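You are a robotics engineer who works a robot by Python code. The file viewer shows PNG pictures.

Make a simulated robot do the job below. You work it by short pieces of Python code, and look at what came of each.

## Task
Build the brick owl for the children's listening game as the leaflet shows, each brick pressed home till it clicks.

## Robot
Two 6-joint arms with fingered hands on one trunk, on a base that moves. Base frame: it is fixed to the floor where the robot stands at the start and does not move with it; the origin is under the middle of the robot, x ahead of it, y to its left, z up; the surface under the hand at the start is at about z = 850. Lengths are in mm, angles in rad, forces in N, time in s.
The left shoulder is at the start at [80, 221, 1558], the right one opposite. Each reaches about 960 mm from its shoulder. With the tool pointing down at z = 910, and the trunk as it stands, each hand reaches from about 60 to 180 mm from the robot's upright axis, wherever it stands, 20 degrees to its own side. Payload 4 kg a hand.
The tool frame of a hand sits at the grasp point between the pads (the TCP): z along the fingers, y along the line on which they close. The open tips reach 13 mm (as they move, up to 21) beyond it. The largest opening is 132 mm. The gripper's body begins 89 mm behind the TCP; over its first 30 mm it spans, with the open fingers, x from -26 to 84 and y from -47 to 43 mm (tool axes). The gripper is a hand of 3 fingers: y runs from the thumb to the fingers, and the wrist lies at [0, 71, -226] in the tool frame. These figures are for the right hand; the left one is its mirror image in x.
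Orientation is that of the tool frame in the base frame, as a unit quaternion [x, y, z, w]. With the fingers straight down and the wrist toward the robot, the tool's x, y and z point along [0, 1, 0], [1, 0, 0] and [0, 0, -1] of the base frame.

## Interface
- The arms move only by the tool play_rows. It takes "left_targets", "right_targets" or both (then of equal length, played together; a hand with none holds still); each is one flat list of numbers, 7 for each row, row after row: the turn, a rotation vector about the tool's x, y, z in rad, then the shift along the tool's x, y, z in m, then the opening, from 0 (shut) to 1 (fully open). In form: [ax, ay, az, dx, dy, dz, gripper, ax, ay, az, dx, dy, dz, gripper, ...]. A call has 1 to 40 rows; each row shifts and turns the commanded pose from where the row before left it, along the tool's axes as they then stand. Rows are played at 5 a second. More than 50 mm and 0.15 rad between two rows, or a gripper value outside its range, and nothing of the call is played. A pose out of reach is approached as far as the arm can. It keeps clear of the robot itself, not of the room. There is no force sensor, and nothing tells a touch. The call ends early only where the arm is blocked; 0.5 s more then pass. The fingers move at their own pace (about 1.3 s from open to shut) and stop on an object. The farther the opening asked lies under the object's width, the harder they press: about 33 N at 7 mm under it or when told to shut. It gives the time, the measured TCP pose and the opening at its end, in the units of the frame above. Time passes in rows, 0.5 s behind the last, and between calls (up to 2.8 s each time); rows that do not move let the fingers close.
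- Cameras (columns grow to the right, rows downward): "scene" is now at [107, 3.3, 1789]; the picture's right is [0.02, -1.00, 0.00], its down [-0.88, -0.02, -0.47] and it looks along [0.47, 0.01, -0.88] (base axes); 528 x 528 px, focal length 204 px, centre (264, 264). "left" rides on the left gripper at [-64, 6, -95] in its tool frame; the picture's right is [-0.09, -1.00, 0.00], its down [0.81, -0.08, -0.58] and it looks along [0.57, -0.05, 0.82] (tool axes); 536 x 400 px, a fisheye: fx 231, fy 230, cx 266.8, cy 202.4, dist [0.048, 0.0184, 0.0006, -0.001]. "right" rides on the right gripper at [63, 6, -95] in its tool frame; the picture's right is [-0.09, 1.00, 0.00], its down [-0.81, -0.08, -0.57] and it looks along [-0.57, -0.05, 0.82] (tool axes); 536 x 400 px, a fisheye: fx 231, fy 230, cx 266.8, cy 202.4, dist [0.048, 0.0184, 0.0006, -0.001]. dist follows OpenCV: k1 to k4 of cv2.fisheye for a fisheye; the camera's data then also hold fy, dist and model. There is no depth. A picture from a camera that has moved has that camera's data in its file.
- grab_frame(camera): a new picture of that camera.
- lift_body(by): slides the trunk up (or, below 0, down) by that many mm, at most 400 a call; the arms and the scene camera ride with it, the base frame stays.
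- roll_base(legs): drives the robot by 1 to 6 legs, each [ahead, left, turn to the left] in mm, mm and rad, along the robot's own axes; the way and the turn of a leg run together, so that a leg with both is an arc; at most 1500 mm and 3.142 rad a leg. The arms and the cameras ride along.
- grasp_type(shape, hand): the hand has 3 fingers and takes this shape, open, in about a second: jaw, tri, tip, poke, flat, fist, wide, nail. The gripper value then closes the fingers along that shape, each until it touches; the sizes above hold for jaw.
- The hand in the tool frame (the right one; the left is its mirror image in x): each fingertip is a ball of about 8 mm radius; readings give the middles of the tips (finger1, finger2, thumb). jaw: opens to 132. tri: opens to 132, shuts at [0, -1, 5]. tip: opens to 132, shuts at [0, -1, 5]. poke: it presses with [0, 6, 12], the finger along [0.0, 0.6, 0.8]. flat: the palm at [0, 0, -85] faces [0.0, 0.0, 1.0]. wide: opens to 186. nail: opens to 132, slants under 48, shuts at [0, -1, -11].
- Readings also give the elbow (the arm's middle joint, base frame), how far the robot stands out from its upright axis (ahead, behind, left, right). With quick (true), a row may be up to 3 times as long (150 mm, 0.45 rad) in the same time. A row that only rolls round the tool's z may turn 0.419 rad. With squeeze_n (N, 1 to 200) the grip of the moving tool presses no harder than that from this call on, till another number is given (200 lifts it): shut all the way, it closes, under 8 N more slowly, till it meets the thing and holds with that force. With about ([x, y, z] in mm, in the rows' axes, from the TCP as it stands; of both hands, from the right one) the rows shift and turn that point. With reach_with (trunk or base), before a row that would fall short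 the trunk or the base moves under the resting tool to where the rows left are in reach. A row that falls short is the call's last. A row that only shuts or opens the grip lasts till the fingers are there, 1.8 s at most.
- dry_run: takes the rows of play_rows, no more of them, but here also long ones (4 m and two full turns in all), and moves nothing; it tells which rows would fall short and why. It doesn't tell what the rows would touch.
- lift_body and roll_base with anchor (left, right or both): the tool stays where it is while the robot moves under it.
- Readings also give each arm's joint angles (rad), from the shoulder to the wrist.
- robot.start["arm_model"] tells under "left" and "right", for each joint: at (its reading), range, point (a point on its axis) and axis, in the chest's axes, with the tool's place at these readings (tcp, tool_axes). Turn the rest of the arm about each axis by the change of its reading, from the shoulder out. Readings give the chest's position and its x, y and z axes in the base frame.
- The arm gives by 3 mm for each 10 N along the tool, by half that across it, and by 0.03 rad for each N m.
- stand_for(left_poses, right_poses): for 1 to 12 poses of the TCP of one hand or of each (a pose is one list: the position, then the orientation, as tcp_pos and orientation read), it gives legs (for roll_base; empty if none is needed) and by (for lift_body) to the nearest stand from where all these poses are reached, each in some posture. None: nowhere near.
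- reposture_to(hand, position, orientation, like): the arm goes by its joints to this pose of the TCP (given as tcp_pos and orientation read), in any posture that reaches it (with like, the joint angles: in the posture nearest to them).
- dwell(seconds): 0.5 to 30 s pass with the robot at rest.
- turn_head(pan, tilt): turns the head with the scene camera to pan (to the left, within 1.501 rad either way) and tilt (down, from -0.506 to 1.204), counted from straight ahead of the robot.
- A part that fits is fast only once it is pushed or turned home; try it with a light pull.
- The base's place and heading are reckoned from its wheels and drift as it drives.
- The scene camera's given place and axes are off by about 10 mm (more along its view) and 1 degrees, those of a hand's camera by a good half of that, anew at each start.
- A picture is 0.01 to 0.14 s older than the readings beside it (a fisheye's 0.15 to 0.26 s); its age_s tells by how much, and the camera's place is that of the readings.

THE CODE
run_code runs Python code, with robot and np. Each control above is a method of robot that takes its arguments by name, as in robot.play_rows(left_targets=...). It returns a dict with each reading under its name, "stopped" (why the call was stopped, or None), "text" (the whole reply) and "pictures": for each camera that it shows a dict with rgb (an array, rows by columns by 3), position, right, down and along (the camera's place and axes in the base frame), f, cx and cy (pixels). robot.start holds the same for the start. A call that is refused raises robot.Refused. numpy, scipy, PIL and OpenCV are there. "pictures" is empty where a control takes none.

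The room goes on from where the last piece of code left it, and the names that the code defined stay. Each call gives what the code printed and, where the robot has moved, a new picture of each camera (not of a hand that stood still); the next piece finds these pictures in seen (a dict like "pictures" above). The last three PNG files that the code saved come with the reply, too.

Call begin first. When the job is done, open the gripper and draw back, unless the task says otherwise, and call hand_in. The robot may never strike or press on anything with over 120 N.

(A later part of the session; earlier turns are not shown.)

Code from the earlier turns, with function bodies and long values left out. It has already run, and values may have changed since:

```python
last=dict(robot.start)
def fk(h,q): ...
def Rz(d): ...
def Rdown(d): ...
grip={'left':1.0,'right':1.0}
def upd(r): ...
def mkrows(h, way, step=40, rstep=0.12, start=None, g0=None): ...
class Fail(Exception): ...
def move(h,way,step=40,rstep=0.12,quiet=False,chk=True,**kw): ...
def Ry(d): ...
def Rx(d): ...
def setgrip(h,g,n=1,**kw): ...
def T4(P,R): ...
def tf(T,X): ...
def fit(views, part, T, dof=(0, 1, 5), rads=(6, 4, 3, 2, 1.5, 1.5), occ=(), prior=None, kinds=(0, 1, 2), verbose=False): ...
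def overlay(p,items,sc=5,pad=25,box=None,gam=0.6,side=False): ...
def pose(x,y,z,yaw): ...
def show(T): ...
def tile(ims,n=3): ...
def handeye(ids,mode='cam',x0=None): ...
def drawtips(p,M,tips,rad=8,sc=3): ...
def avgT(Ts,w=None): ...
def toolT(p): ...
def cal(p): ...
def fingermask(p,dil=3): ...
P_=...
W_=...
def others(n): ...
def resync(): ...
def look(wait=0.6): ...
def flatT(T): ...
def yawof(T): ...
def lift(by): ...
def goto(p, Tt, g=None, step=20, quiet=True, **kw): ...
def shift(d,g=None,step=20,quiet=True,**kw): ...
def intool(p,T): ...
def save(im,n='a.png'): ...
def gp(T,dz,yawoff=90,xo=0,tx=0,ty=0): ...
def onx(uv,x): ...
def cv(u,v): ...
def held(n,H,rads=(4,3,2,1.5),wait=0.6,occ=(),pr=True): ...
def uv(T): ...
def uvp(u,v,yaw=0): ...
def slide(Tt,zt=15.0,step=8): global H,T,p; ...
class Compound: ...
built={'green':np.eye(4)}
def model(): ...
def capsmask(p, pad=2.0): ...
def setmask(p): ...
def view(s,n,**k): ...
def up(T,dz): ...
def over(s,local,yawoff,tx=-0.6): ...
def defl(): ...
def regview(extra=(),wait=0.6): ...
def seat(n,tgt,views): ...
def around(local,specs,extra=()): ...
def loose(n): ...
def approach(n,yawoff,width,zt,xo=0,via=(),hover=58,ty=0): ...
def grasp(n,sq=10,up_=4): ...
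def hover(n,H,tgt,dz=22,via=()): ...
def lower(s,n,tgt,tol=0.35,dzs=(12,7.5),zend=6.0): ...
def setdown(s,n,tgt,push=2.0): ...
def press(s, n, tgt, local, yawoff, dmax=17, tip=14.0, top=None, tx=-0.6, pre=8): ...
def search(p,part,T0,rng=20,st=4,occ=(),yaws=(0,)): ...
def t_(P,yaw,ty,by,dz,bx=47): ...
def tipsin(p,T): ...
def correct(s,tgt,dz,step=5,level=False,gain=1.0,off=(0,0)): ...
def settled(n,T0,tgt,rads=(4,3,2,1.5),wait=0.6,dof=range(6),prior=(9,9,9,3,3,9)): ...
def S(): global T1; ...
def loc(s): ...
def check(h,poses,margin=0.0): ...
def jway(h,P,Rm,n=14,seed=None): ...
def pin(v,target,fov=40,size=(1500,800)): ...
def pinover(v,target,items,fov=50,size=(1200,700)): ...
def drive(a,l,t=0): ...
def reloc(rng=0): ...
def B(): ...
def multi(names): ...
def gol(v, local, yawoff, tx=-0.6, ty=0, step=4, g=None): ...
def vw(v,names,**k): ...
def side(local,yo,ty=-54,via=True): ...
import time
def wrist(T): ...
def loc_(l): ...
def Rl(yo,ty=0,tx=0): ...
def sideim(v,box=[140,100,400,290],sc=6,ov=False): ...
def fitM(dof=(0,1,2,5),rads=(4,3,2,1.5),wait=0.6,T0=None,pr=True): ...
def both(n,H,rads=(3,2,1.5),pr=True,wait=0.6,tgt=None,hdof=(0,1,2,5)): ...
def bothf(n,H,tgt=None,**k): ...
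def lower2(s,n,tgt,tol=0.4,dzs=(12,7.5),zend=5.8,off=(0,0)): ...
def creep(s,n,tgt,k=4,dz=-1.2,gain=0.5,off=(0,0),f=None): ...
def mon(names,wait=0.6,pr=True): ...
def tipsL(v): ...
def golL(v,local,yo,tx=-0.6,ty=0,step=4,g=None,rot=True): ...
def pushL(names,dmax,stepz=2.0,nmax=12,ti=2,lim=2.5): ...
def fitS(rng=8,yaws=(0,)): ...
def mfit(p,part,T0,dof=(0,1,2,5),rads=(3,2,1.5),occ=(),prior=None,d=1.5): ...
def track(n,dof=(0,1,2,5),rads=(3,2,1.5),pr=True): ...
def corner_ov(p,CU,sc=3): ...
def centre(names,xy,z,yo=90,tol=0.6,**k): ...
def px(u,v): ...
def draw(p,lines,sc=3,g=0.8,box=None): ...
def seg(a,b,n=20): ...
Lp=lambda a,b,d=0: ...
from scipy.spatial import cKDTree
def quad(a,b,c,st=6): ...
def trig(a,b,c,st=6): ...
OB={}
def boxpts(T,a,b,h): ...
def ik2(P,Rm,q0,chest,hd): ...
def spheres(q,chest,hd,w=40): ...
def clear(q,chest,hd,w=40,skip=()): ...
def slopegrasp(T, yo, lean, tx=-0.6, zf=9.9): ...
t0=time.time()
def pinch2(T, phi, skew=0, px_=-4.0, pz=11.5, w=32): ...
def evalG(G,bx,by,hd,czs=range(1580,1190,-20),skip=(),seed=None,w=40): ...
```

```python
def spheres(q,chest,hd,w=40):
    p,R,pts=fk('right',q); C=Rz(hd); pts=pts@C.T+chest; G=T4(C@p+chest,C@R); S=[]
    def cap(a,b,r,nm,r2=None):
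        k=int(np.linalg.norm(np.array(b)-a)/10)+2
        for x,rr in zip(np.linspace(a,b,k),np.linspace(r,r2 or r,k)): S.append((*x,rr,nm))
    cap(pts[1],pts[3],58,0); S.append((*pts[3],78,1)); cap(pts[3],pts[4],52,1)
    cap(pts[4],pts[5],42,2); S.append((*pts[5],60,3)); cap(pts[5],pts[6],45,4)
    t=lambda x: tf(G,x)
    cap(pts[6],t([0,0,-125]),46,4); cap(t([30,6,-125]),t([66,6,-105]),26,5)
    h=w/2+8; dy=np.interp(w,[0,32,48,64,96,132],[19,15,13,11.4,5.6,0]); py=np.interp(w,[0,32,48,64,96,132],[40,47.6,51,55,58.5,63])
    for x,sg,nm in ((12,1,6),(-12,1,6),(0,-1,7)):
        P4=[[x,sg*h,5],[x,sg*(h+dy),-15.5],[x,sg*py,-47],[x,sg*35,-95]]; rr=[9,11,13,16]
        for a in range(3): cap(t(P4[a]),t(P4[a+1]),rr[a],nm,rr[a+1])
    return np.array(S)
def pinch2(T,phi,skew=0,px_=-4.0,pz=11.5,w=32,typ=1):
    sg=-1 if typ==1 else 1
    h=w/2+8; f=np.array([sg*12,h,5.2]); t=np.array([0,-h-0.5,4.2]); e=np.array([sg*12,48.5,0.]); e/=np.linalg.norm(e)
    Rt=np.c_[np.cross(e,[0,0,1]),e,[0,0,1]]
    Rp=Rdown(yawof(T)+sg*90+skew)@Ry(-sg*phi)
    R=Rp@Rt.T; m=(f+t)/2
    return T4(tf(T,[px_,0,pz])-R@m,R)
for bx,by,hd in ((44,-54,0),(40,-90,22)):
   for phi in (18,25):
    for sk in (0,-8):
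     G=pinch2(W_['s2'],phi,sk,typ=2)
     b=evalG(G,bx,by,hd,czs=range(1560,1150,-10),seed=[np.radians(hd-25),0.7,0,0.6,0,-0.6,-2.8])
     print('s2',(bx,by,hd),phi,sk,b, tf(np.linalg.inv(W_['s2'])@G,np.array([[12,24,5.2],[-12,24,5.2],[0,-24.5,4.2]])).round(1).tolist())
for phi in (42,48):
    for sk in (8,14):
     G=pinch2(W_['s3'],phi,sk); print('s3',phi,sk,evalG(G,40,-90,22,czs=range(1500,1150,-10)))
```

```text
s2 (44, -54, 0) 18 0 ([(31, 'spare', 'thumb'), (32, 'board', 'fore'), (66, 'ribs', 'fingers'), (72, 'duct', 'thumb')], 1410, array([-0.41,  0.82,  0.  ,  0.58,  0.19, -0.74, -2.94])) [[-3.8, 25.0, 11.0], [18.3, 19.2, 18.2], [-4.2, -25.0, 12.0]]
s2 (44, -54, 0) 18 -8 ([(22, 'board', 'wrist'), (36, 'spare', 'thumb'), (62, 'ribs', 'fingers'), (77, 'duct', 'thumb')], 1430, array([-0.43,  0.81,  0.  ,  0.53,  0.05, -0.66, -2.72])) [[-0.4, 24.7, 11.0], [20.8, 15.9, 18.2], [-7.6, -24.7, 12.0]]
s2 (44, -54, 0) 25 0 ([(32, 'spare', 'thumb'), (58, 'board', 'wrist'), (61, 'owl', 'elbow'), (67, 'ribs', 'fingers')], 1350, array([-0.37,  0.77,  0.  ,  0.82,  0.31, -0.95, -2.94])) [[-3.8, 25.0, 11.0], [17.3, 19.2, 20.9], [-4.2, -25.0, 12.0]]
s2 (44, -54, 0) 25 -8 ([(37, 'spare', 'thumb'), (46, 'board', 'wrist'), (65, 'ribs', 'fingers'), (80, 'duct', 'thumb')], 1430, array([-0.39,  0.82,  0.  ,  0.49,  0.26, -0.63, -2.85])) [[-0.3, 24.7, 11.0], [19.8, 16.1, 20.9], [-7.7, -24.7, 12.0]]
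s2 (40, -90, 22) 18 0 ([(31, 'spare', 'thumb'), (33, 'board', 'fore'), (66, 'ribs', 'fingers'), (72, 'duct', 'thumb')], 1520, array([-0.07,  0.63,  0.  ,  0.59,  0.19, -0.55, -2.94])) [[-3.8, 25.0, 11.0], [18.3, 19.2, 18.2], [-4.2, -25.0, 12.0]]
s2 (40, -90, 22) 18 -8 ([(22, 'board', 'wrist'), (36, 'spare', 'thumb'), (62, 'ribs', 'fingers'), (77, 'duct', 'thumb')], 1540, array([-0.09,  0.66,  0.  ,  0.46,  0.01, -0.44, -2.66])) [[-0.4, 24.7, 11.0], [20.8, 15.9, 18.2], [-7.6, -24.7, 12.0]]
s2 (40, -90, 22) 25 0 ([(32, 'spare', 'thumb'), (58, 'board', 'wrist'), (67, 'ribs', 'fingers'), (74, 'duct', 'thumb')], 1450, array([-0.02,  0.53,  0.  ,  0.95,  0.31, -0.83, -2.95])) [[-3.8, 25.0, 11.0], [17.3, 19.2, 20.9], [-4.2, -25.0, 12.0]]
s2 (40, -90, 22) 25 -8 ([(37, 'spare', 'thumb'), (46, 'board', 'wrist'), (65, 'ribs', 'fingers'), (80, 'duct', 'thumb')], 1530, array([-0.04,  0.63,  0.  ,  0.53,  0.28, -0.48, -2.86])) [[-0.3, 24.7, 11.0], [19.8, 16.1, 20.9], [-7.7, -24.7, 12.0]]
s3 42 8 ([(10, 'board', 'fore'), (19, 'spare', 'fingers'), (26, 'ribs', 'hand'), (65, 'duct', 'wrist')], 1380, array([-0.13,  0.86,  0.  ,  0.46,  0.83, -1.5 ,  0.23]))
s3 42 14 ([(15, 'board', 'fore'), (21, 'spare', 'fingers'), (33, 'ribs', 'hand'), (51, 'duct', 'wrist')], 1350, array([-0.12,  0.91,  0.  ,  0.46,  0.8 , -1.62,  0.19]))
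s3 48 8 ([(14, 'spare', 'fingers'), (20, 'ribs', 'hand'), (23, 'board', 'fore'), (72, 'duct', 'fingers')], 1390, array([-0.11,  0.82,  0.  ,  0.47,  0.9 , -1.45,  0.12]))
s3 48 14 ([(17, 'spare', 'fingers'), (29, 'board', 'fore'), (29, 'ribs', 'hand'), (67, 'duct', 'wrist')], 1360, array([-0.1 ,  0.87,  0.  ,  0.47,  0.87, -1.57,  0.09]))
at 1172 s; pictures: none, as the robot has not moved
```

```python
def heading(): return float(np.degrees(last['robot x, y, heading'][2]))
def pathclear(way,step=15,rstep=0.07,w=42,skip=(),pr=True,chest=None,hd=None,q0=None,start=None):
    rows,poses,g=mkrows('right',way,step,rstep,start=start)
    q=np.array(last['right_joint angles'] if q0 is None else q0); ch=np.array(last['chest position'] if chest is None else chest,float); hd=heading() if hd is None else hd
    best={}; we=0; qs=[]
    for P,R in poses:
        q,e=ik2(P,R,q,ch,hd); we=max(we,e); qs.append(q)
        for d,k,part in clear(q,ch,hd,w,skip):
            if k not in best or d<best[k][0]: best[k]=(d,part,np.round(P).tolist())
    qs=np.array(qs)
    if pr: print('ik %.1f'%we,'q4min %.2f q6 %.2f..%.2f q7 %.2f..%.2f'%(qs[:,3].min(),qs[:,5].min(),qs[:,5].max(),qs[:,6].min(),qs[:,6].max()),sorted([(v,k) for k,v in best.items()])[:4])
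    return min(v[0] for v in best.values()),we
def safemove(way,mind=15,step=15,rstep=0.07,w=42,skip=(),**k):
    c,e=pathclear(way,step,rstep,w,skip)
    if c<mind or e>0.5: raise Fail('clearance/reach')
    return move('right',way,step=step,rstep=rstep,**k)
shift([-10,-20,70]); lift(1430-last['chest position'][2])
n='s2'; G=pinch2(W_[n],25,-8,px_=-4.5,pz=12.5,typ=2)
safemove([([720,-70,950],G[:3,:3],42/132),(G[:3,3]+[0,-10,50],G[:3,:3])],mind=20)
p=look(); T,inl=search(p,P_[n],W_[n],rng=8); print(show(T),inl); W_[n]=T
print(last['right_joint angles'])
save(overlay(p,[(P_[n],T)],side=True,sc=6))
```

```text
chest [47.3, -53.2, 1429.7]
ik 0.0 q4min 0.84 q6 -1.28..-0.88 q7 -2.92..-2.76 [((48, 'wrist', [735.0, 45.0, 919.0]), 'board'), ((57, 'thumb', [735.0, 45.0, 919.0]), 'spare'), ((81, 'fingers', [735.0, 45.0, 919.0]), 'ribs'), ((87, 'elbow', [710.0, -95.0, 955.0]), 'owl')]
right t 1178.9 pos [732.3  44.7 918.3] err [-2.29  0.15 -0.35] rot err(deg) [-0.04  0.28  0.36] w 43.0
xyz [731.98  55.1  849.13] yaw 117.01 pitch 0.00 roll 0.00 0.89
[-0.379, 0.693, 0.0, 0.89, 0.209, -0.904, -2.784]
at 1180 s; pictures: scene, right, left, a.png
```

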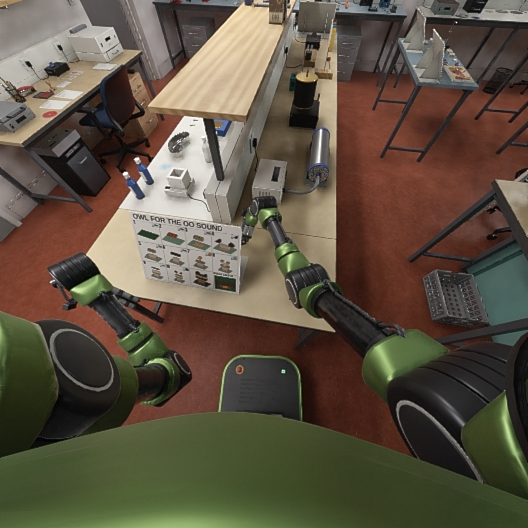

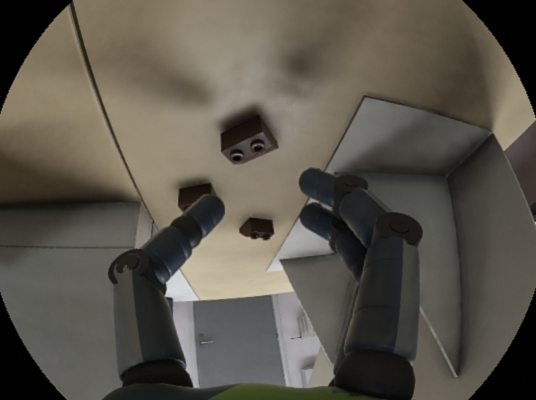

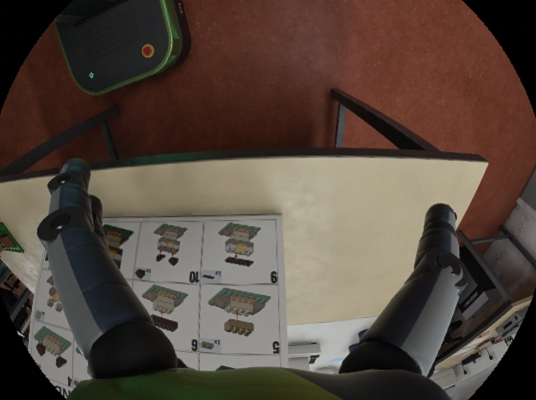

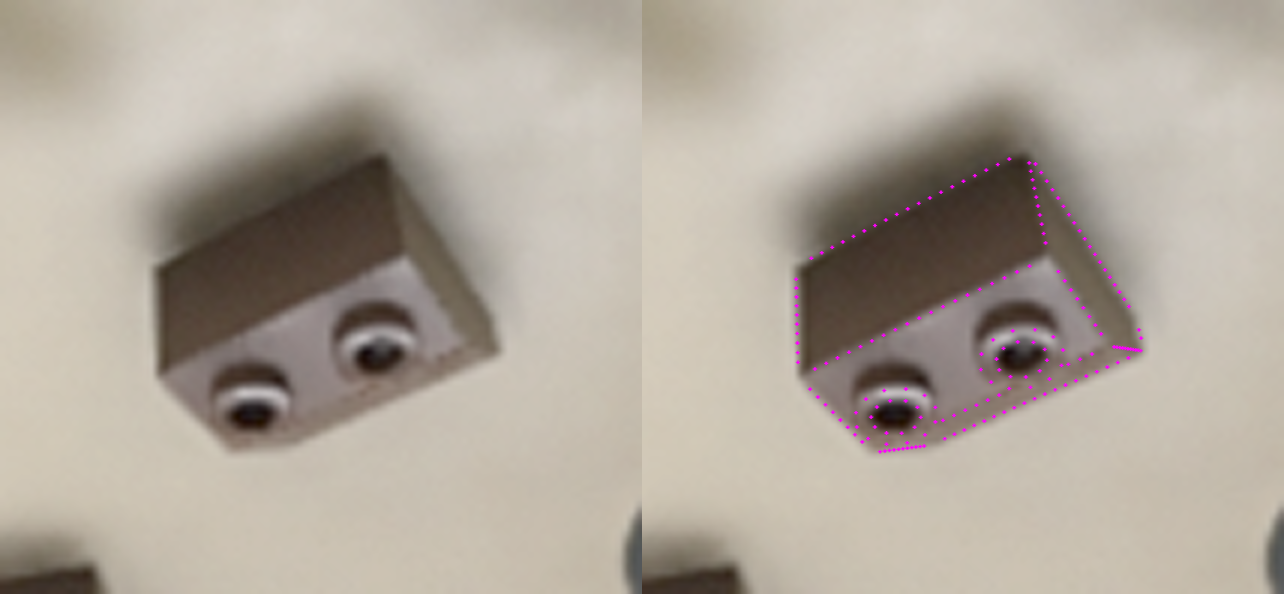

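```python
for k in ('s1','s4','w1','w2','beak','bar','bplate','tanB','tanA','orange'): W_[k]=W_['green']@built[k]
def ptips(p,T): return tf(np.linalg.inv(T)@p['tool'],p['tips']).round(1).tolist()
for dz,st in((28,10),(12,5),(4,3),(0,2)):
    goto(p,up(pinch2(T,24,-5,px_=-4.5,pz=12.3,typ=2),dz),step=st); p,T=track(n); print('   ',ptips(p,T))
print(last['right_joint angles'])
save(overlay(p,[(P_[n],T)],side=True,sc=5,pad=50))
```

```text
s2 cmd z 896.4 xyz [732.08  55.49 849.  ] yaw 117.05 pitch 0.00 roll 0.00 in tool [17.62 -4.22 42.43] 0.177 0.83 171 w 43.0 d -1.3
    [[-0.8, 30.6, 39.2], [20.0, 23.7, 49.1], [-8.1, -28.3, 38.7]]
s2 cmd z 881.2 xyz [732.51  56.01 849.11] yaw 117.19 pitch 0.00 roll 0.00 in tool [11.19 -0.73 29.16] 0.225 0.86 154 w 43.0 d -1.2
    [[-1.9, 28.8, 24.2], [18.8, 21.9, 34.1], [-9.4, -30.0, 23.6]]
s2 cmd z 873.1 xyz [731.89  55.68 848.7 ] yaw 117.43 pitch 0.00 roll 0.00 in tool [ 8.81 -0.72 22.26] 0.235 0.89 154 w 43.0 d -0.8
    [[-0.9, 29.2, 17.1], [19.8, 22.1, 26.9], [-8.7, -29.6, 16.3]]
s2 cmd z 868.2 xyz [733.1   55.42 848.56] yaw 116.98 pitch 0.00 roll 0.00 in tool [ 6.72  0.94 18.33] 0.26 0.84 154 w 41.1 d -0.6
    [[-2.0, 28.2, 12.4], [18.8, 21.4, 22.3], [-9.7, -30.1, 13.2]]
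[-0.393, 0.792, 0.0, 0.562, 0.272, -0.682, -2.904]
at 1187 s; pictures: scene, right, a.png
```

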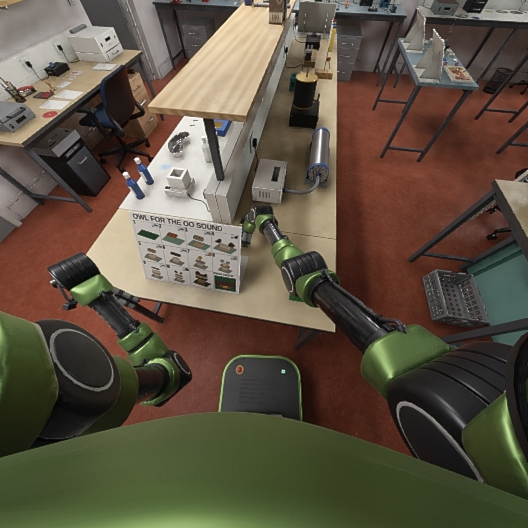

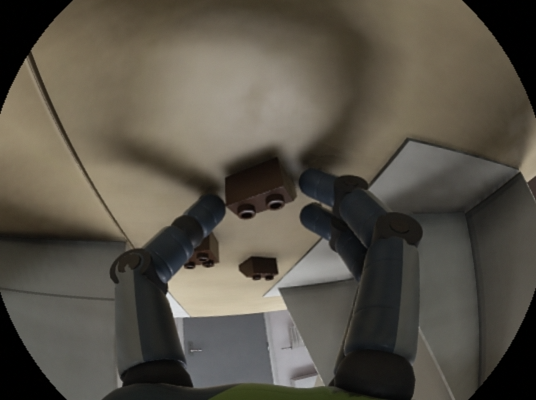

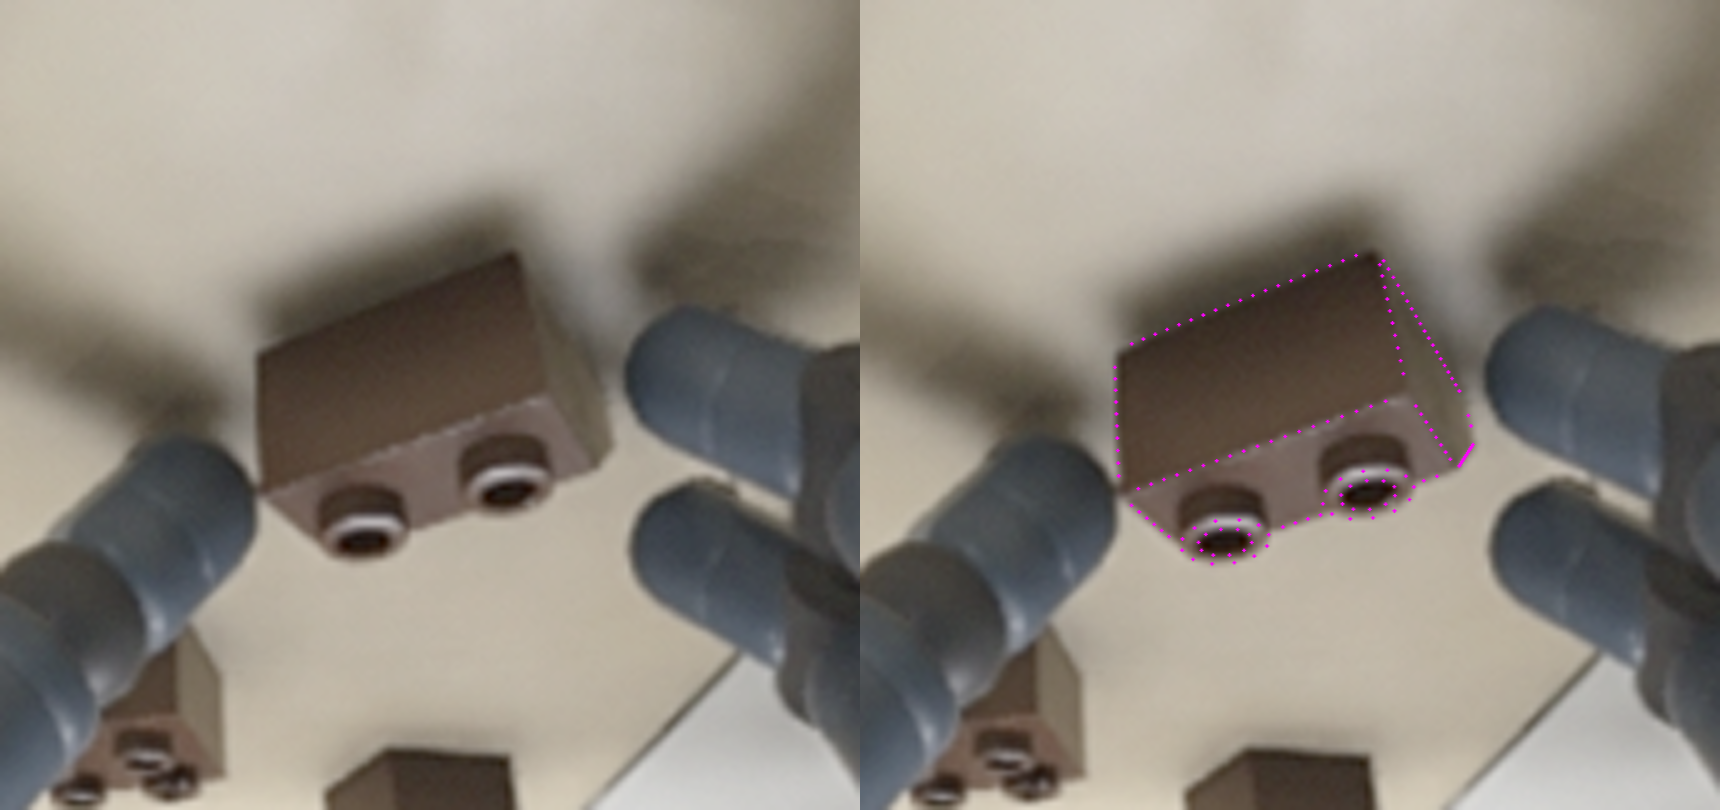

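```python
shift(T[:3,:3]@np.array([1.2,0.8,0]),step=2); p,T=track(n)
setgrip('right',22/132,n=3,squeeze_n=5); p,T=track(n,rads=(4,3,2,1.5)); print(ptips(p,T)); H=intool(p,T)
shift([0,0,4],step=2); p,T,H=held(n,H); print(ptips(p,T))
upd(robot.dwell(seconds=1.5)); p,T,H=held(n,H)
save(overlay(p,[(P_[n],T)],side=True,sc=5,pad=50))
```

```text
s2 cmd z 868.2 xyz [732.26  55.86 849.02] yaw 117.04 pitch 0.00 roll 0.00 in tool [ 7.62 -0.63 18.06] 0.252 0.86 153 w 42.8 d 0.6
s2 cmd z 868.2 xyz [730.06  55.22 849.31] yaw 118.53 pitch 0.00 roll 0.00 in tool [ 7.4   1.33 17.89] 0.246 0.8 108 w 28.7 d 0.8
[[-1.1, 22.5, 11.4], [16.6, 10.2, 21.7], [-6.4, -23.0, 14.1]]
t 1191.5 xyz [731.63  54.73 853.21] yaw 117.23 pitch -0.99 roll -1.56 in tool [ 7.76  1.09 16.56] 0.139 0.81 w 28.7
[[-0.5, 22.2, 11.0], [17.7, 10.1, 20.7], [-4.7, -23.4, 12.5]]
t 1193.6 xyz [731.6   54.75 853.14] yaw 117.28 pitch -1.01 roll -1.54 in tool [ 7.75  1.1  16.59] 0.151 0.81 w 28.7
at 1194 s; pictures: scene, right, a.png
```

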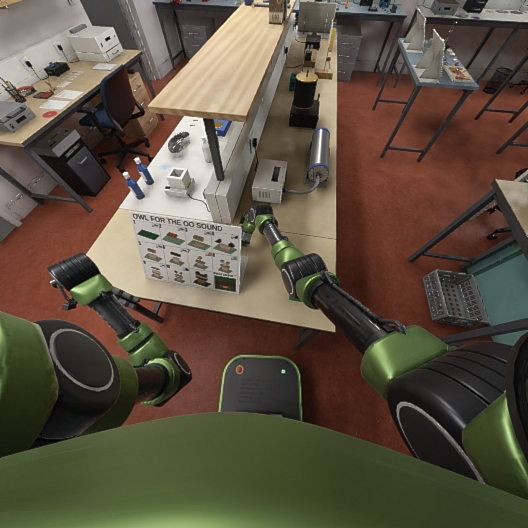

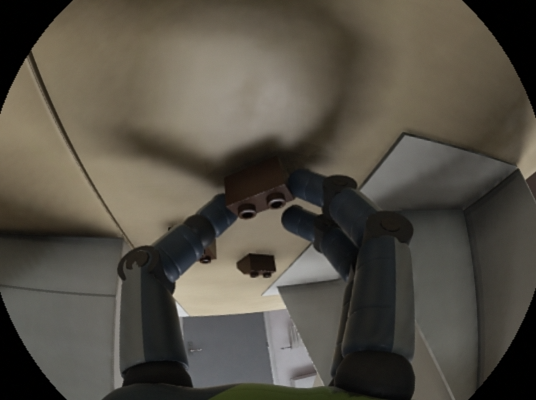

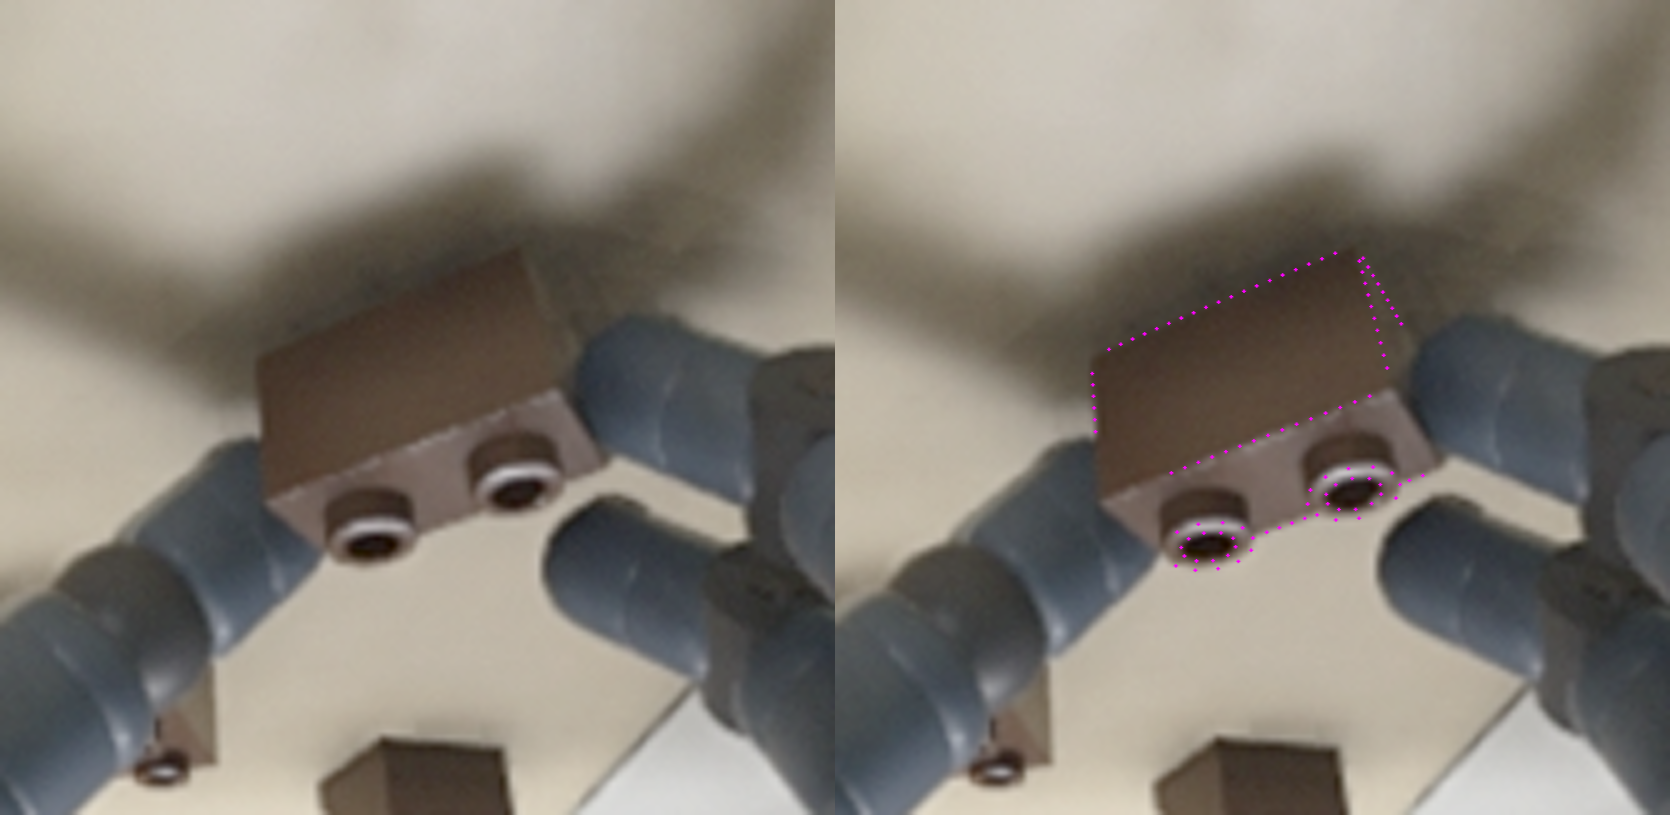

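```python
def toolfor(Tp,H): 
    G=Tp@np.linalg.inv(H); return (G[:3,3],G[:3,:3])
way=[toolfor(pose(728,0,860,110),H),toolfor(pose(700,-70,860,95),H),toolfor(pose(675,-125,857,76),H)]
safemove(way,mind=18,w=30,step=12,rstep=0.05)
p,T,H=held(n,H)
def putdown(p,T,H,w=42):
    Tt=flatT(T); Tt[2,3]=851.5
    goto(p,Tt@np.linalg.inv(H),step=2); p,T,H=held(n,H)
    shift([0,0,849.0-T[2,3]],step=1); p,T,H=held(n,H)
    setgrip('right',w/132,n=3,squeeze_n=200); W_[n]=flatT(T); W_[n][2,3]=849.4
    p,T=track(n,rads=(4,3,2,1.5)); return p,T
p,T=putdown(p,T,H)
shift([0,0,45],step=8); p,T=track(n)
save(overlay(p,[(P_[n],T)],side=True,sc=5,pad=30))
```

```text
ik 0.0 q4min 0.60 q6 -1.07..-0.71 q7 -2.87..-2.17 [((46, 'thumb', [735.0, 45.0, 873.0]), 'spare'), ((49, 'wrist', [735.0, 45.0, 873.0]), 'board'), ((56, 'fore', [678.0, -126.0, 875.0]), 'owl'), ((76, 'fingers', [735.0, 45.0, 873.0]), 'ribs')]
right t 1197.9 pos [ 676.1 -126.5  875.9] err [-2.22 -0.62  0.88] rot err(deg) [0.03 0.13 0.25] w 28.7
t 1198.5 xyz [ 674.88 -123.53  856.66] yaw 71.50 pitch -0.60 roll -2.31 in tool [ 5.61 -0.61 18.83] 0.241 0.71 w 28.7
t 1200.0 xyz [ 673.14 -125.87  852.24] yaw 75.80 pitch 0.24 roll 2.05 in tool [ 7.68  1.07 16.57] 0.175 0.82 w 28.7
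t 1202.1 xyz [ 672.62 -125.83  850.08] yaw 75.89 pitch -1.83 roll 1.48 in tool [ 7.25  1.35 16.36] 0.149 0.82 w 28.8
s2 cmd z 866.6 xyz [ 672.48 -125.15  849.9 ] yaw 74.29 pitch 0.00 roll 0.00 in tool [ 9.42  1.58 19.69] 0.28 0.77 156 w 41.6 d 4.8
s2 cmd z 911.6 xyz [ 671.7  -125.17  849.64] yaw 73.83 pitch 0.00 roll 0.00 in tool [23.85 -5.04 57.42] 0.213 0.76 189 w 42.8 d 1.4
at 1207 s; pictures: scene, right, a.png
```

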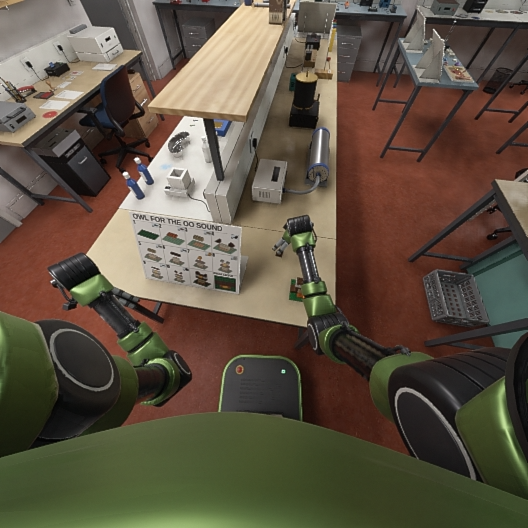

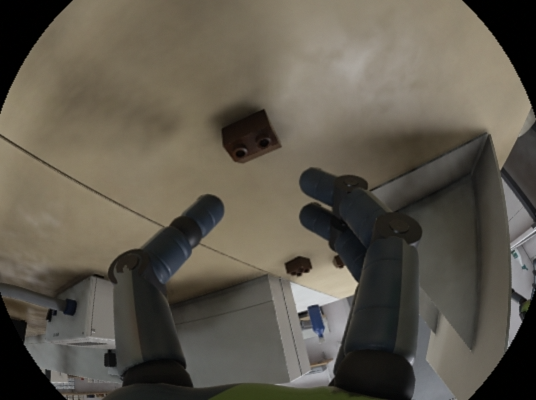

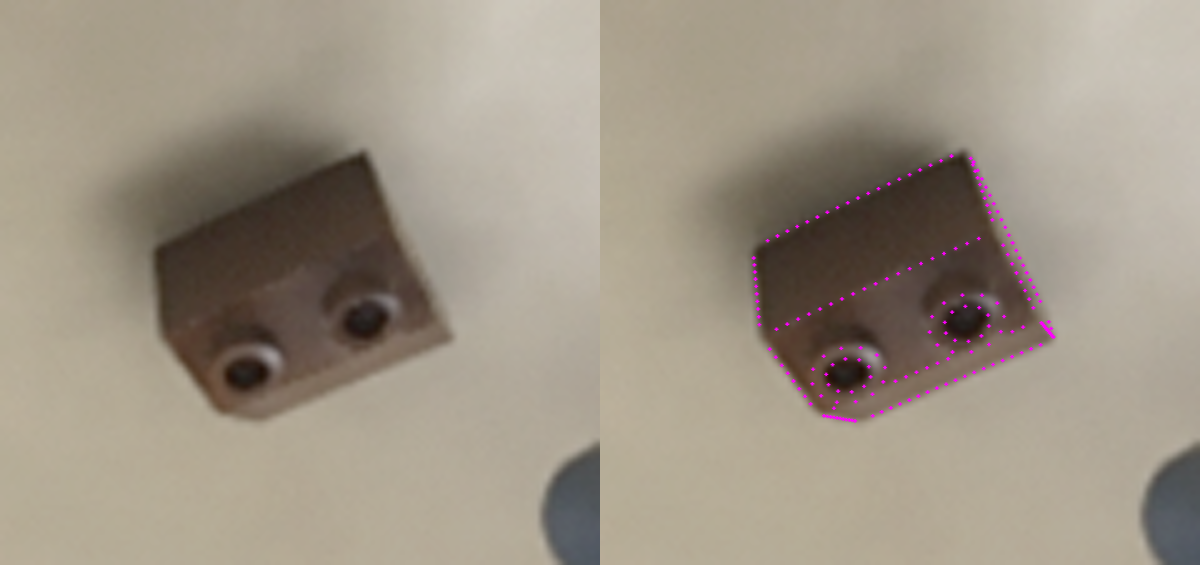

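```python
OB['s2']=boxpts(W_['s2'],16,16,24); KD={k:cKDTree(v) for k,v in OB.items()}
WREF={k:W_[k].copy() for k in ('green','s2','s3','spare')}; WREF['spare']=pose(784,121,849.4,6)
safemove([([660,-180,990],Rdown(150)@Ry(-15))],mind=30)
lift(1540-last['chest position'][2])
safemove([([580,-370,1080],Rdown(130)@Ry(-10))],mind=30,step=25)
print(last['stands out'])
r=upd(robot.roll_base(legs=[[0.0,0.0,0.39]])); print(r['stopped'],r['robot x, y, heading'])
x,y,h=r['robot x, y, heading']; d=Rz(-np.degrees(h))@np.array([42-x,-105-y,0])
drive(d[0],d[1]); print(last['right_tcp_pos'],last['chest position'],last['right_joint angles'])
p=look(); save(overlay(p,[(model(),W_['green']),(P_['s2'],W_['s2']),(P_['s3'],W_['s3']),(P_['spare'],WREF['spare'])],sc=4))
```

```text
ik 0.0 q4min 1.55 q6 -1.38..-1.24 q7 -2.39..-2.23 [((36, 'thumb', [676.0, -134.0, 923.0]), 's2'), ((83, 'fore', [676.0, -134.0, 923.0]), 'owl'), ((141, 'wrist', [676.0, -134.0, 923.0]), 'board'), ((210, 'fingers', [676.0, -134.0, 923.0]), 'ribs')]
right t 1208.8 pos [ 658.1 -180.   990. ] err [-1.9  0.  -0. ] rot err(deg) [-0.    0.11  0.33] w 42.8
chest [46.3, -53.8, 1538.8]
ik 0.0 q4min 1.83 q6 -1.44..-1.40 q7 -2.44..-2.39 [((122, 'fingers', [597.0, -328.0, 1085.0]), 'owl'), ((183, 'fingers', [649.0, -201.0, 1098.0]), 'board'), ((218, 'fingers', [649.0, -201.0, 1098.0]), 's2'), ((267, 'hand', [649.0, -201.0, 1098.0]), 'shelf')]
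right t 1213.7 pos [ 579.4 -371.3 1080.1] err [-0.6 -1.3  0.1] rot err(deg) [ 0.11  0.16 -0.2 ] w 42.8
[585.0, 290.0, 632.0, 386.0]
None [50.7, -53.3, 0.393]
None [36.0, -104.7, 0.392]
[653.0, -189.5, 1081.2] [38.9, -103.3, 1538.6] [0.168, 0.086, 0.0, 2.002, -0.319, -1.443, -2.442]
at 1219 s; pictures: scene, right, left, a.png
```

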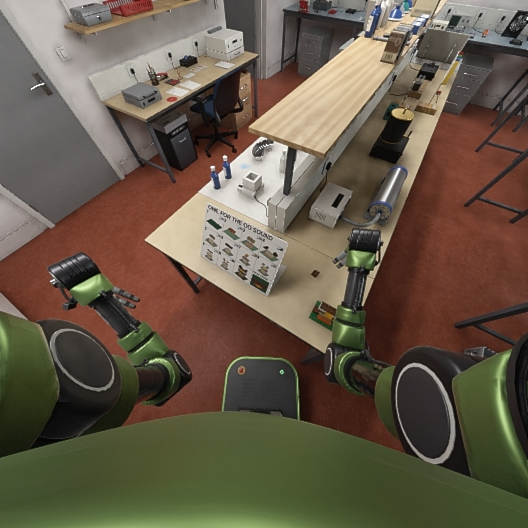

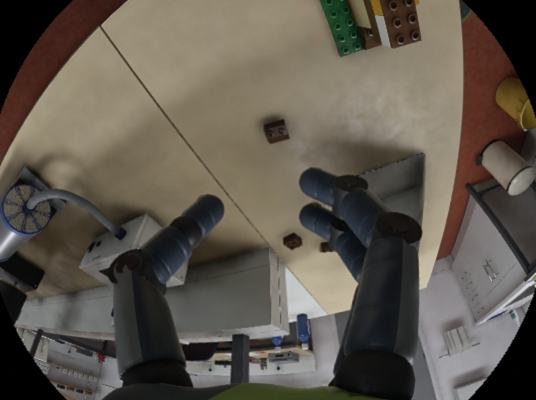

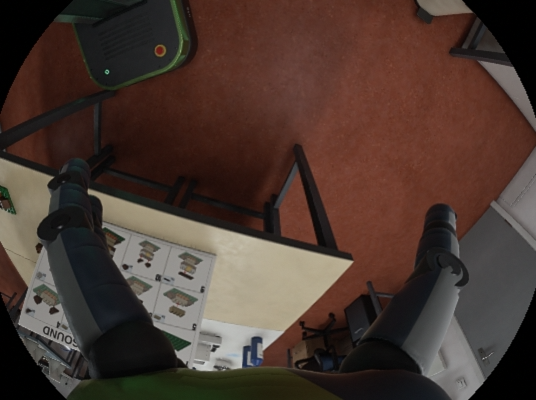

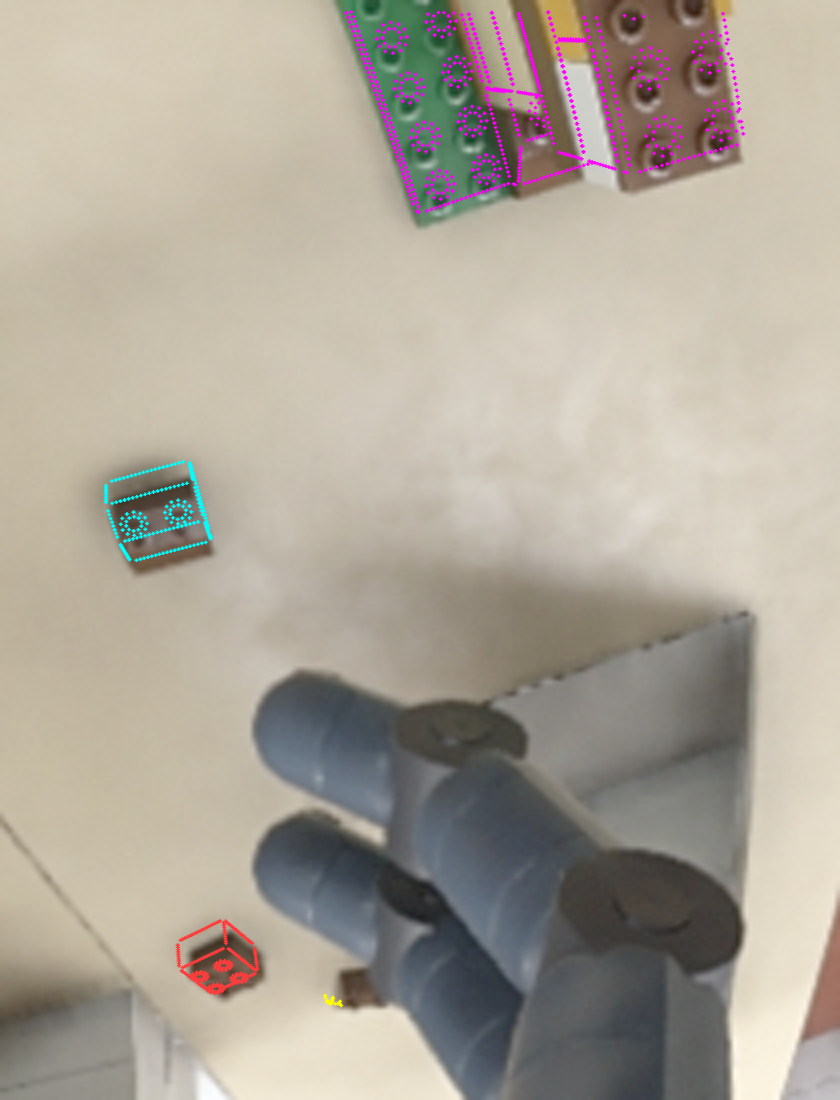

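```python
def rereg(p,names):
    A=[];B_=[]
    for k in names:
        pt=model() if k=='green' else P_[k]
        T,inl=search(p,pt,W_[k]@pose(0,0,0,0),rng=12)
        T0=flatT(T); c=p['position']; T0[:3,3]=c+(T[:3,3]-c)*(849.4-c[2])/(T[2,3]-c[2]) if k!='green' else T[:3,3]
        T,i=fit([p],pt,T0,dof=(0,1,5),rads=(2,1.5))
        print(k,show(T),i['inl'],'shift',T[:2,3]-W_[k][:2,3])
        if i['inl']>0.55: A.append(W_[k][:2,3]); B_.append(T[:2,3])
    A=np.array(A);B_=np.array(B_); a=A-A.mean(0); b=B_-B_.mean(0)
    th=np.degrees(np.arctan2((a[:,0]*b[:,1]-a[:,1]*b[:,0]).sum(),(a*b).sum()))
    D=pose(0,0,0,th); D[:2,3]=B_.mean(0)-D[:2,:2]@A.mean(0); print('turn %.2f'%th,'res',(tf(D,np.c_[A,np.zeros(len(A))])[:,:2]-B_).round(1).tolist())
    return D
def applyD(D):
    global KD
    for k in W_: W_[k]=D@W_[k]
    for k in OB: OB[k]=tf(D,OB[k])
    KD={k:cKDTree(v) for k,v in OB.items()}
W_['spare']=pose(784,121,849.4,6)
D=rereg(p,['green','s2','spare']); applyD(D); print(show(W_['s3']))
n='s3'
bx,by,_=last['chest position']; hd=heading()
for phi in (45,48,51):
    for sk in (10,14):
        G=pinch2(W_['s3'],phi,sk,px_=-4.5,pz=12.3); print(phi,sk,evalG(G,bx,by,hd,czs=range(1450,1150,-5)))
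```

```text
green xyz [ 488.02 -229.05  849.72] yaw -7.31 pitch 0.00 roll 0.00 0.76 shift [2.77 4.27]
s2 xyz [ 673.63 -118.74  849.4 ] yaw 74.21 pitch 0.00 roll 0.00 0.65 shift [1.93 6.44]
spare xyz [764.07 119.56 849.4 ] yaw -31.28 pitch 0.00 roll 0.00 0.18 shift [-19.93  -1.44]
turn 0.61 res [[0.2, 0.1], [-0.2, -0.1]]
xyz [729.32 205.95 849.4 ] yaw 62.11 pitch 0.00 roll 0.00
45 10 ([(18, 'spare', 'fingers'), (21, 'board', 'fore'), (25, 'ribs', 'hand'), (69, 'duct', 'wrist')], 1360, array([-0.13,  0.88,  0.  ,  0.47,  0.85, -1.52,  0.19]))
45 14 ([(19, 'spare', 'fingers'), (25, 'board', 'fore'), (31, 'ribs', 'hand'), (59, 'duct', 'wrist')], 1340, array([-0.13,  0.92,  0.  ,  0.45,  0.84, -1.59,  0.16]))
48 10 ([(15, 'spare', 'fingers'), (23, 'ribs', 'hand'), (28, 'board', 'fore'), (71, 'duct', 'fingers')], 1365, array([-0.12,  0.86,  0.  ,  0.47,  0.89, -1.5 ,  0.14]))
48 14 ([(17, 'spare', 'fingers'), (29, 'ribs', 'hand'), (32, 'board', 'fore'), (67, 'duct', 'wrist')], 1345, array([-0.12,  0.9 ,  0.  ,  0.46,  0.87, -1.57,  0.11]))
51 10 ([(13, 'spare', 'fingers'), (21, 'ribs', 'hand'), (34, 'board', 'fore'), (71, 'duct', 'fingers')], 1370, array([-0.11,  0.84,  0.  ,  0.46,  0.93, -1.47,  0.07]))
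51 14 ([(15, 'spare', 'fingers'), (27, 'ribs', 'thumb'), (39, 'board', 'fore'), (68, 'duct', 'fingers')], 1345, array([-0.11,  0.87,  0.  ,  0.49,  0.91, -1.57,  0.07]))
at 1219 s; pictures: none, as the robot has not moved
```

```python
G=pinch2(W_['s3'],48,13,px_=-4.5,pz=12.3); RG=G[:3,:3]; print(G[:3,3],wrist(G))
seed3=[0.2,0.5,0,1.3,0.9,-1.5,0.1]
chl=np.r_[last['chest position'][:2],1345]
S0p=np.array([715,-130,945.]); dzc=last['chest position'][2]-1345
way0=jway('right',S0p+[0,0,dzc],RG,n=24,seed=seed3)
pathclear(way0,step=40,rstep=0.14)
print([np.round(P).tolist() for P,R in way0[::4]])
qS,e=ik2(S0p,RG,seed3,chl,hd); print(qS,e,clear(qS,chl,hd)[:3])
for zc,xo in ((38,-4),(38,4),(30,-6)):
    wayin=[([720+xo,20,G[2,3]+zc],RG),([G[0,3]-8+xo,G[1,3]-70,G[2,3]+zc],RG),(G[:3,3]+[0,0,26],RG),(G[:3,3],RG)]
    pathclear(wayin,chest=chl,q0=qS,start=(S0p,RG))
```

```text
[726.18 202.71 869.22] [ 752.55   33.72 1033.11]
[ 0.42  0.32  0.    1.56  0.96 -2.01  0.2 ] 66.29419124260272
ik 0.3 q4min 1.56 q6 -2.01..-1.46 q7 -2.33..0.20 [((96, 'fingers', [682.0, -90.0, 1102.0]), 'board'), ((142, 'fingers', [654.0, -174.0, 1079.0]), 'owl'), ((185, 'thumb', [660.0, -133.0, 1081.0]), 's2'), ((186, 'fingers', [723.0, -85.0, 1127.0]), 'shelf')]
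[[654.0, -174.0, 1079.0], [664.0, -121.0, 1084.0], [682.0, -90.0, 1102.0], [704.0, -79.0, 1119.0], [723.0, -85.0, 1127.0], [730.0, -98.0, 1124.0]]
[ 0.42  0.32  0.    1.56  0.96 -2.01  0.2 ] 66.52792573386246 [(-25, 'owl', 'elbow'), (33, 's2', 'thumb'), (170, 'board', 'cam')]
ik 61.4 q4min 0.51 q6 -2.01..-1.57 q7 0.14..0.32 [((-26, 'elbow', [715.0, -116.0, 942.0]), 'owl'), ((13, 'thumb', [717.0, 147.0, 905.0]), 'ribs'), ((16, 'fingers', [726.0, 203.0, 869.0]), 'spare'), ((29, 'fore', [726.0, 203.0, 895.0]), 'board')]
ik 61.3 q4min 0.51 q6 -2.01..-1.57 q7 0.14..0.30 [((-25, 'elbow', [716.0, -116.0, 942.0]), 'owl'), ((16, 'fingers', [726.0, 203.0, 869.0]), 'spare'), ((19, 'thumb', [723.0, 147.0, 905.0]), 'ribs'), ((29, 'fore', [726.0, 203.0, 895.0]), 'board')]
ik 61.2 q4min 0.51 q6 -2.01..-1.57 q7 0.14..0.31 [((-26, 'elbow', [715.0, -116.0, 941.0]), 'owl'), ((10, 'thumb', [715.0, 147.0, 898.0]), 'ribs'), ((16, 'fingers', [726.0, 203.0, 869.0]), 'spare'), ((29, 'fore', [726.0, 203.0, 895.0]), 'board')]
at 1219 s; pictures: none, as the robot has not moved
```

```python
def ev(P,R,ch,q0=seed3):
    q,e=ik2(P,R,q0,np.array(ch,float),hd); c=clear(q,np.array(ch,float),hd); return q,e,c
for cz in (1345,1440):
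  chx=np.r_[chl[:2],cz]
  for y in (-90,-30,30,90,140):
    res=[]
    for x in (720,735,750,775,800):
        for dy in (0,-10,-20,-30):
            q,e,c=ev([x,y,912],Rz(dy)@RG,chx,[0,0.8,0,0.7,0.9,-1.5,0.1])
            if e<0.5 and q[5]>-1.93 and q[3]>0.42: res.append((c[0][0],x,dy,c[:3],round(q[3],2),round(q[5],2)))
    res.sort(key=lambda r:-r[0]); print(cz,y,res[:2])
```

```text
1345 -90 [(7, 800, -20, [(7, 'owl', 'elbow'), (62, 's2', 'thumb'), (159, 'box', 'fingers')], np.float64(1.2), np.float64(-1.91)), (-6, 800, -30, [(-6, 'owl', 'elbow'), (64, 's2', 'thumb'), (162, 'box', 'fingers')], np.float64(1.34), np.float64(-1.79))]
1345 -30 [(25, 800, -10, [(25, 'owl', 'elbow'), (83, 's2', 'thumb'), (125, 'spare', 'thumb')], np.float64(1.0), np.float64(-1.92)), (10, 800, -20, [(10, 'owl', 'elbow'), (87, 's2', 'hand'), (121, 'spare', 'thumb')], np.float64(1.17), np.float64(-1.82))]
1345 30 [(72, 800, 0, [(72, 'spare', 'thumb'), (77, 'owl', 'elbow'), (79, 'duct', 'fingers')], np.float64(0.67), np.float64(-1.89)), (36, 800, -10, [(36, 'owl', 'elbow'), (68, 'spare', 'thumb'), (83, 'duct', 'fingers')], np.float64(0.93), np.float64(-1.83))]
1345 90 [(34, 750, 0, [(34, 'spare', 'fingers'), (36, 'owl', 'elbow'), (60, 'duct', 'fingers')], np.float64(0.95), np.float64(-1.89)), (30, 775, 0, [(30, 'spare', 'thumb'), (40, 'duct', 'fingers'), (63, 'owl', 'elbow')], np.float64(0.75), np.float64(-1.84))]
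1345 140 [(23, 735, 0, [(23, 'spare', 'fingers'), (33, 'ribs', 'thumb'), (42, 'owl', 'elbow')], np.float64(0.91), np.float64(-1.81)), (23, 735, -10, [(23, 'spare', 'fingers'), (28, 'owl', 'elbow'), (29, 'ribs', 'thumb')], np.float64(1.1), np.float64(-1.71))]
1440 -90 [(62, 800, -10, [(62, 's2', 'thumb'), (114, 'owl', 'elbow'), (156, 'box', 'fingers')], np.float64(0.63), np.float64(-1.78)), (62, 800, -20, [(62, 's2', 'thumb'), (78, 'owl', 'elbow'), (159, 'box', 'fingers')], np.float64(0.89), np.float64(-1.72))]
1440 -30 [(83, 800, -10, [(83, 's2', 'thumb'), (119, 'owl', 'elbow'), (125, 'spare', 'thumb')], np.float64(0.57), np.float64(-1.69)), (81, 800, -20, [(81, 'owl', 'elbow'), (87, 's2', 'hand'), (121, 'spare', 'thumb')], np.float64(0.85), np.float64(-1.64))]
1440 30 [(78, 735, 0, [(78, 'spare', 'fingers'), (84, 'owl', 'elbow'), (86, 's2', 'hand')], np.float64(0.81), np.float64(-1.81)), (78, 750, 0, [(78, 'spare', 'fingers'), (89, 's2', 'hand'), (100, 'duct', 'fingers')], np.float64(0.67), np.float64(-1.77))]
1440 90 [(40, 735, -20, [(40, 'ribs', 'thumb'), (41, 'spare', 'fingers'), (59, 'owl', 'elbow')], np.float64(1.06), np.float64(-1.51)), (40, 750, -20, [(40, 'spare', 'fingers'), (52, 'ribs', 'thumb'), (65, 'duct', 'fingers')], np.float64(0.97), np.float64(-1.49))]
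1440 140 [(24, 735, -20, [(24, 'spare', 'fingers'), (25, 'ribs', 'thumb'), (46, 'board', 'wrist')], np.float64(0.93), np.float64(-1.41)), (23, 735, -10, [(23, 'spare', 'fingers'), (29, 'ribs', 'thumb'), (61, 'board', 'fore')], np.float64(0.74), np.float64(-1.52))]
at 1219 s; pictures: none, as the robot has not moved
```

```python
dzc=last['chest position'][2]-1430
RE=Rz(-15)@RG
way0=jway('right',[765,-80,925+dzc],RE,n=24,seed=seed3)
safemove(way0,mind=40,step=40,rstep=0.14)
ch=np.array(last['chest position']); q=np.array(last['right_joint angles'])
print(clear(q,ch-[0,0,dzc],hd)[:3])
assert clear(q,ch-[0,0,dzc],hd)[0][0]>30
lift(-dzc)
safemove([([748,30,918],Rz(-6)@RG)],mind=35)
p=look()
save(draw(p,[(OB['ribs'][::7],(255,0,0)),(OB['duct'][::11],(0,255,255)),(OB['spare'][::3],(0,255,0)),(OB['board'][::37],(255,255,0))],g=0.7))
```

```text
[ 0.34  0.49  0.    1.1   0.87 -1.86  0.18] 3.994363971466174e-13
ik 0.0 q4min 1.10 q6 -1.86..-1.46 q7 -2.33..0.18 [((97, 'fingers', [702.0, -78.0, 1066.0]), 'board'), ((142, 'fingers', [657.0, -173.0, 1075.0]), 'owl'), ((154, 'thumb', [752.0, -62.0, 1062.0]), 's2'), ((182, 'fingers', [758.0, -63.0, 1060.0]), 'duct')]
right t 1224.7 pos [ 764.2  -80.4 1033.7] err [-0.7  -0.36  0.07] rot err(deg) [-0.14  0.07 -0.02] w 42.9
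[(56, 'owl', 'elbow'), (58, 's2', 'thumb'), (165, 'board', 'cam')]
chest [38.8, -103.4, 1431.6]
ik 0.0 q4min 0.91 q6 -1.85..-1.78 q7 0.13..0.17 [((59, 'elbow', [763.0, -66.0, 924.0]), 'owl'), ((62, 'thumb', [763.0, -66.0, 924.0]), 's2'), ((84, 'fingers', [748.0, 30.0, 918.0]), 'spare'), ((101, 'thumb', [748.0, 30.0, 918.0]), 'ribs')]
right t 1230.0 pos [747.   29.5 918.9] err [-1.  -0.5  0.9] rot err(deg) [-0.25  0.18  0.03] w 42.9
at 1231 s; pictures: scene, right, left, a.png
```

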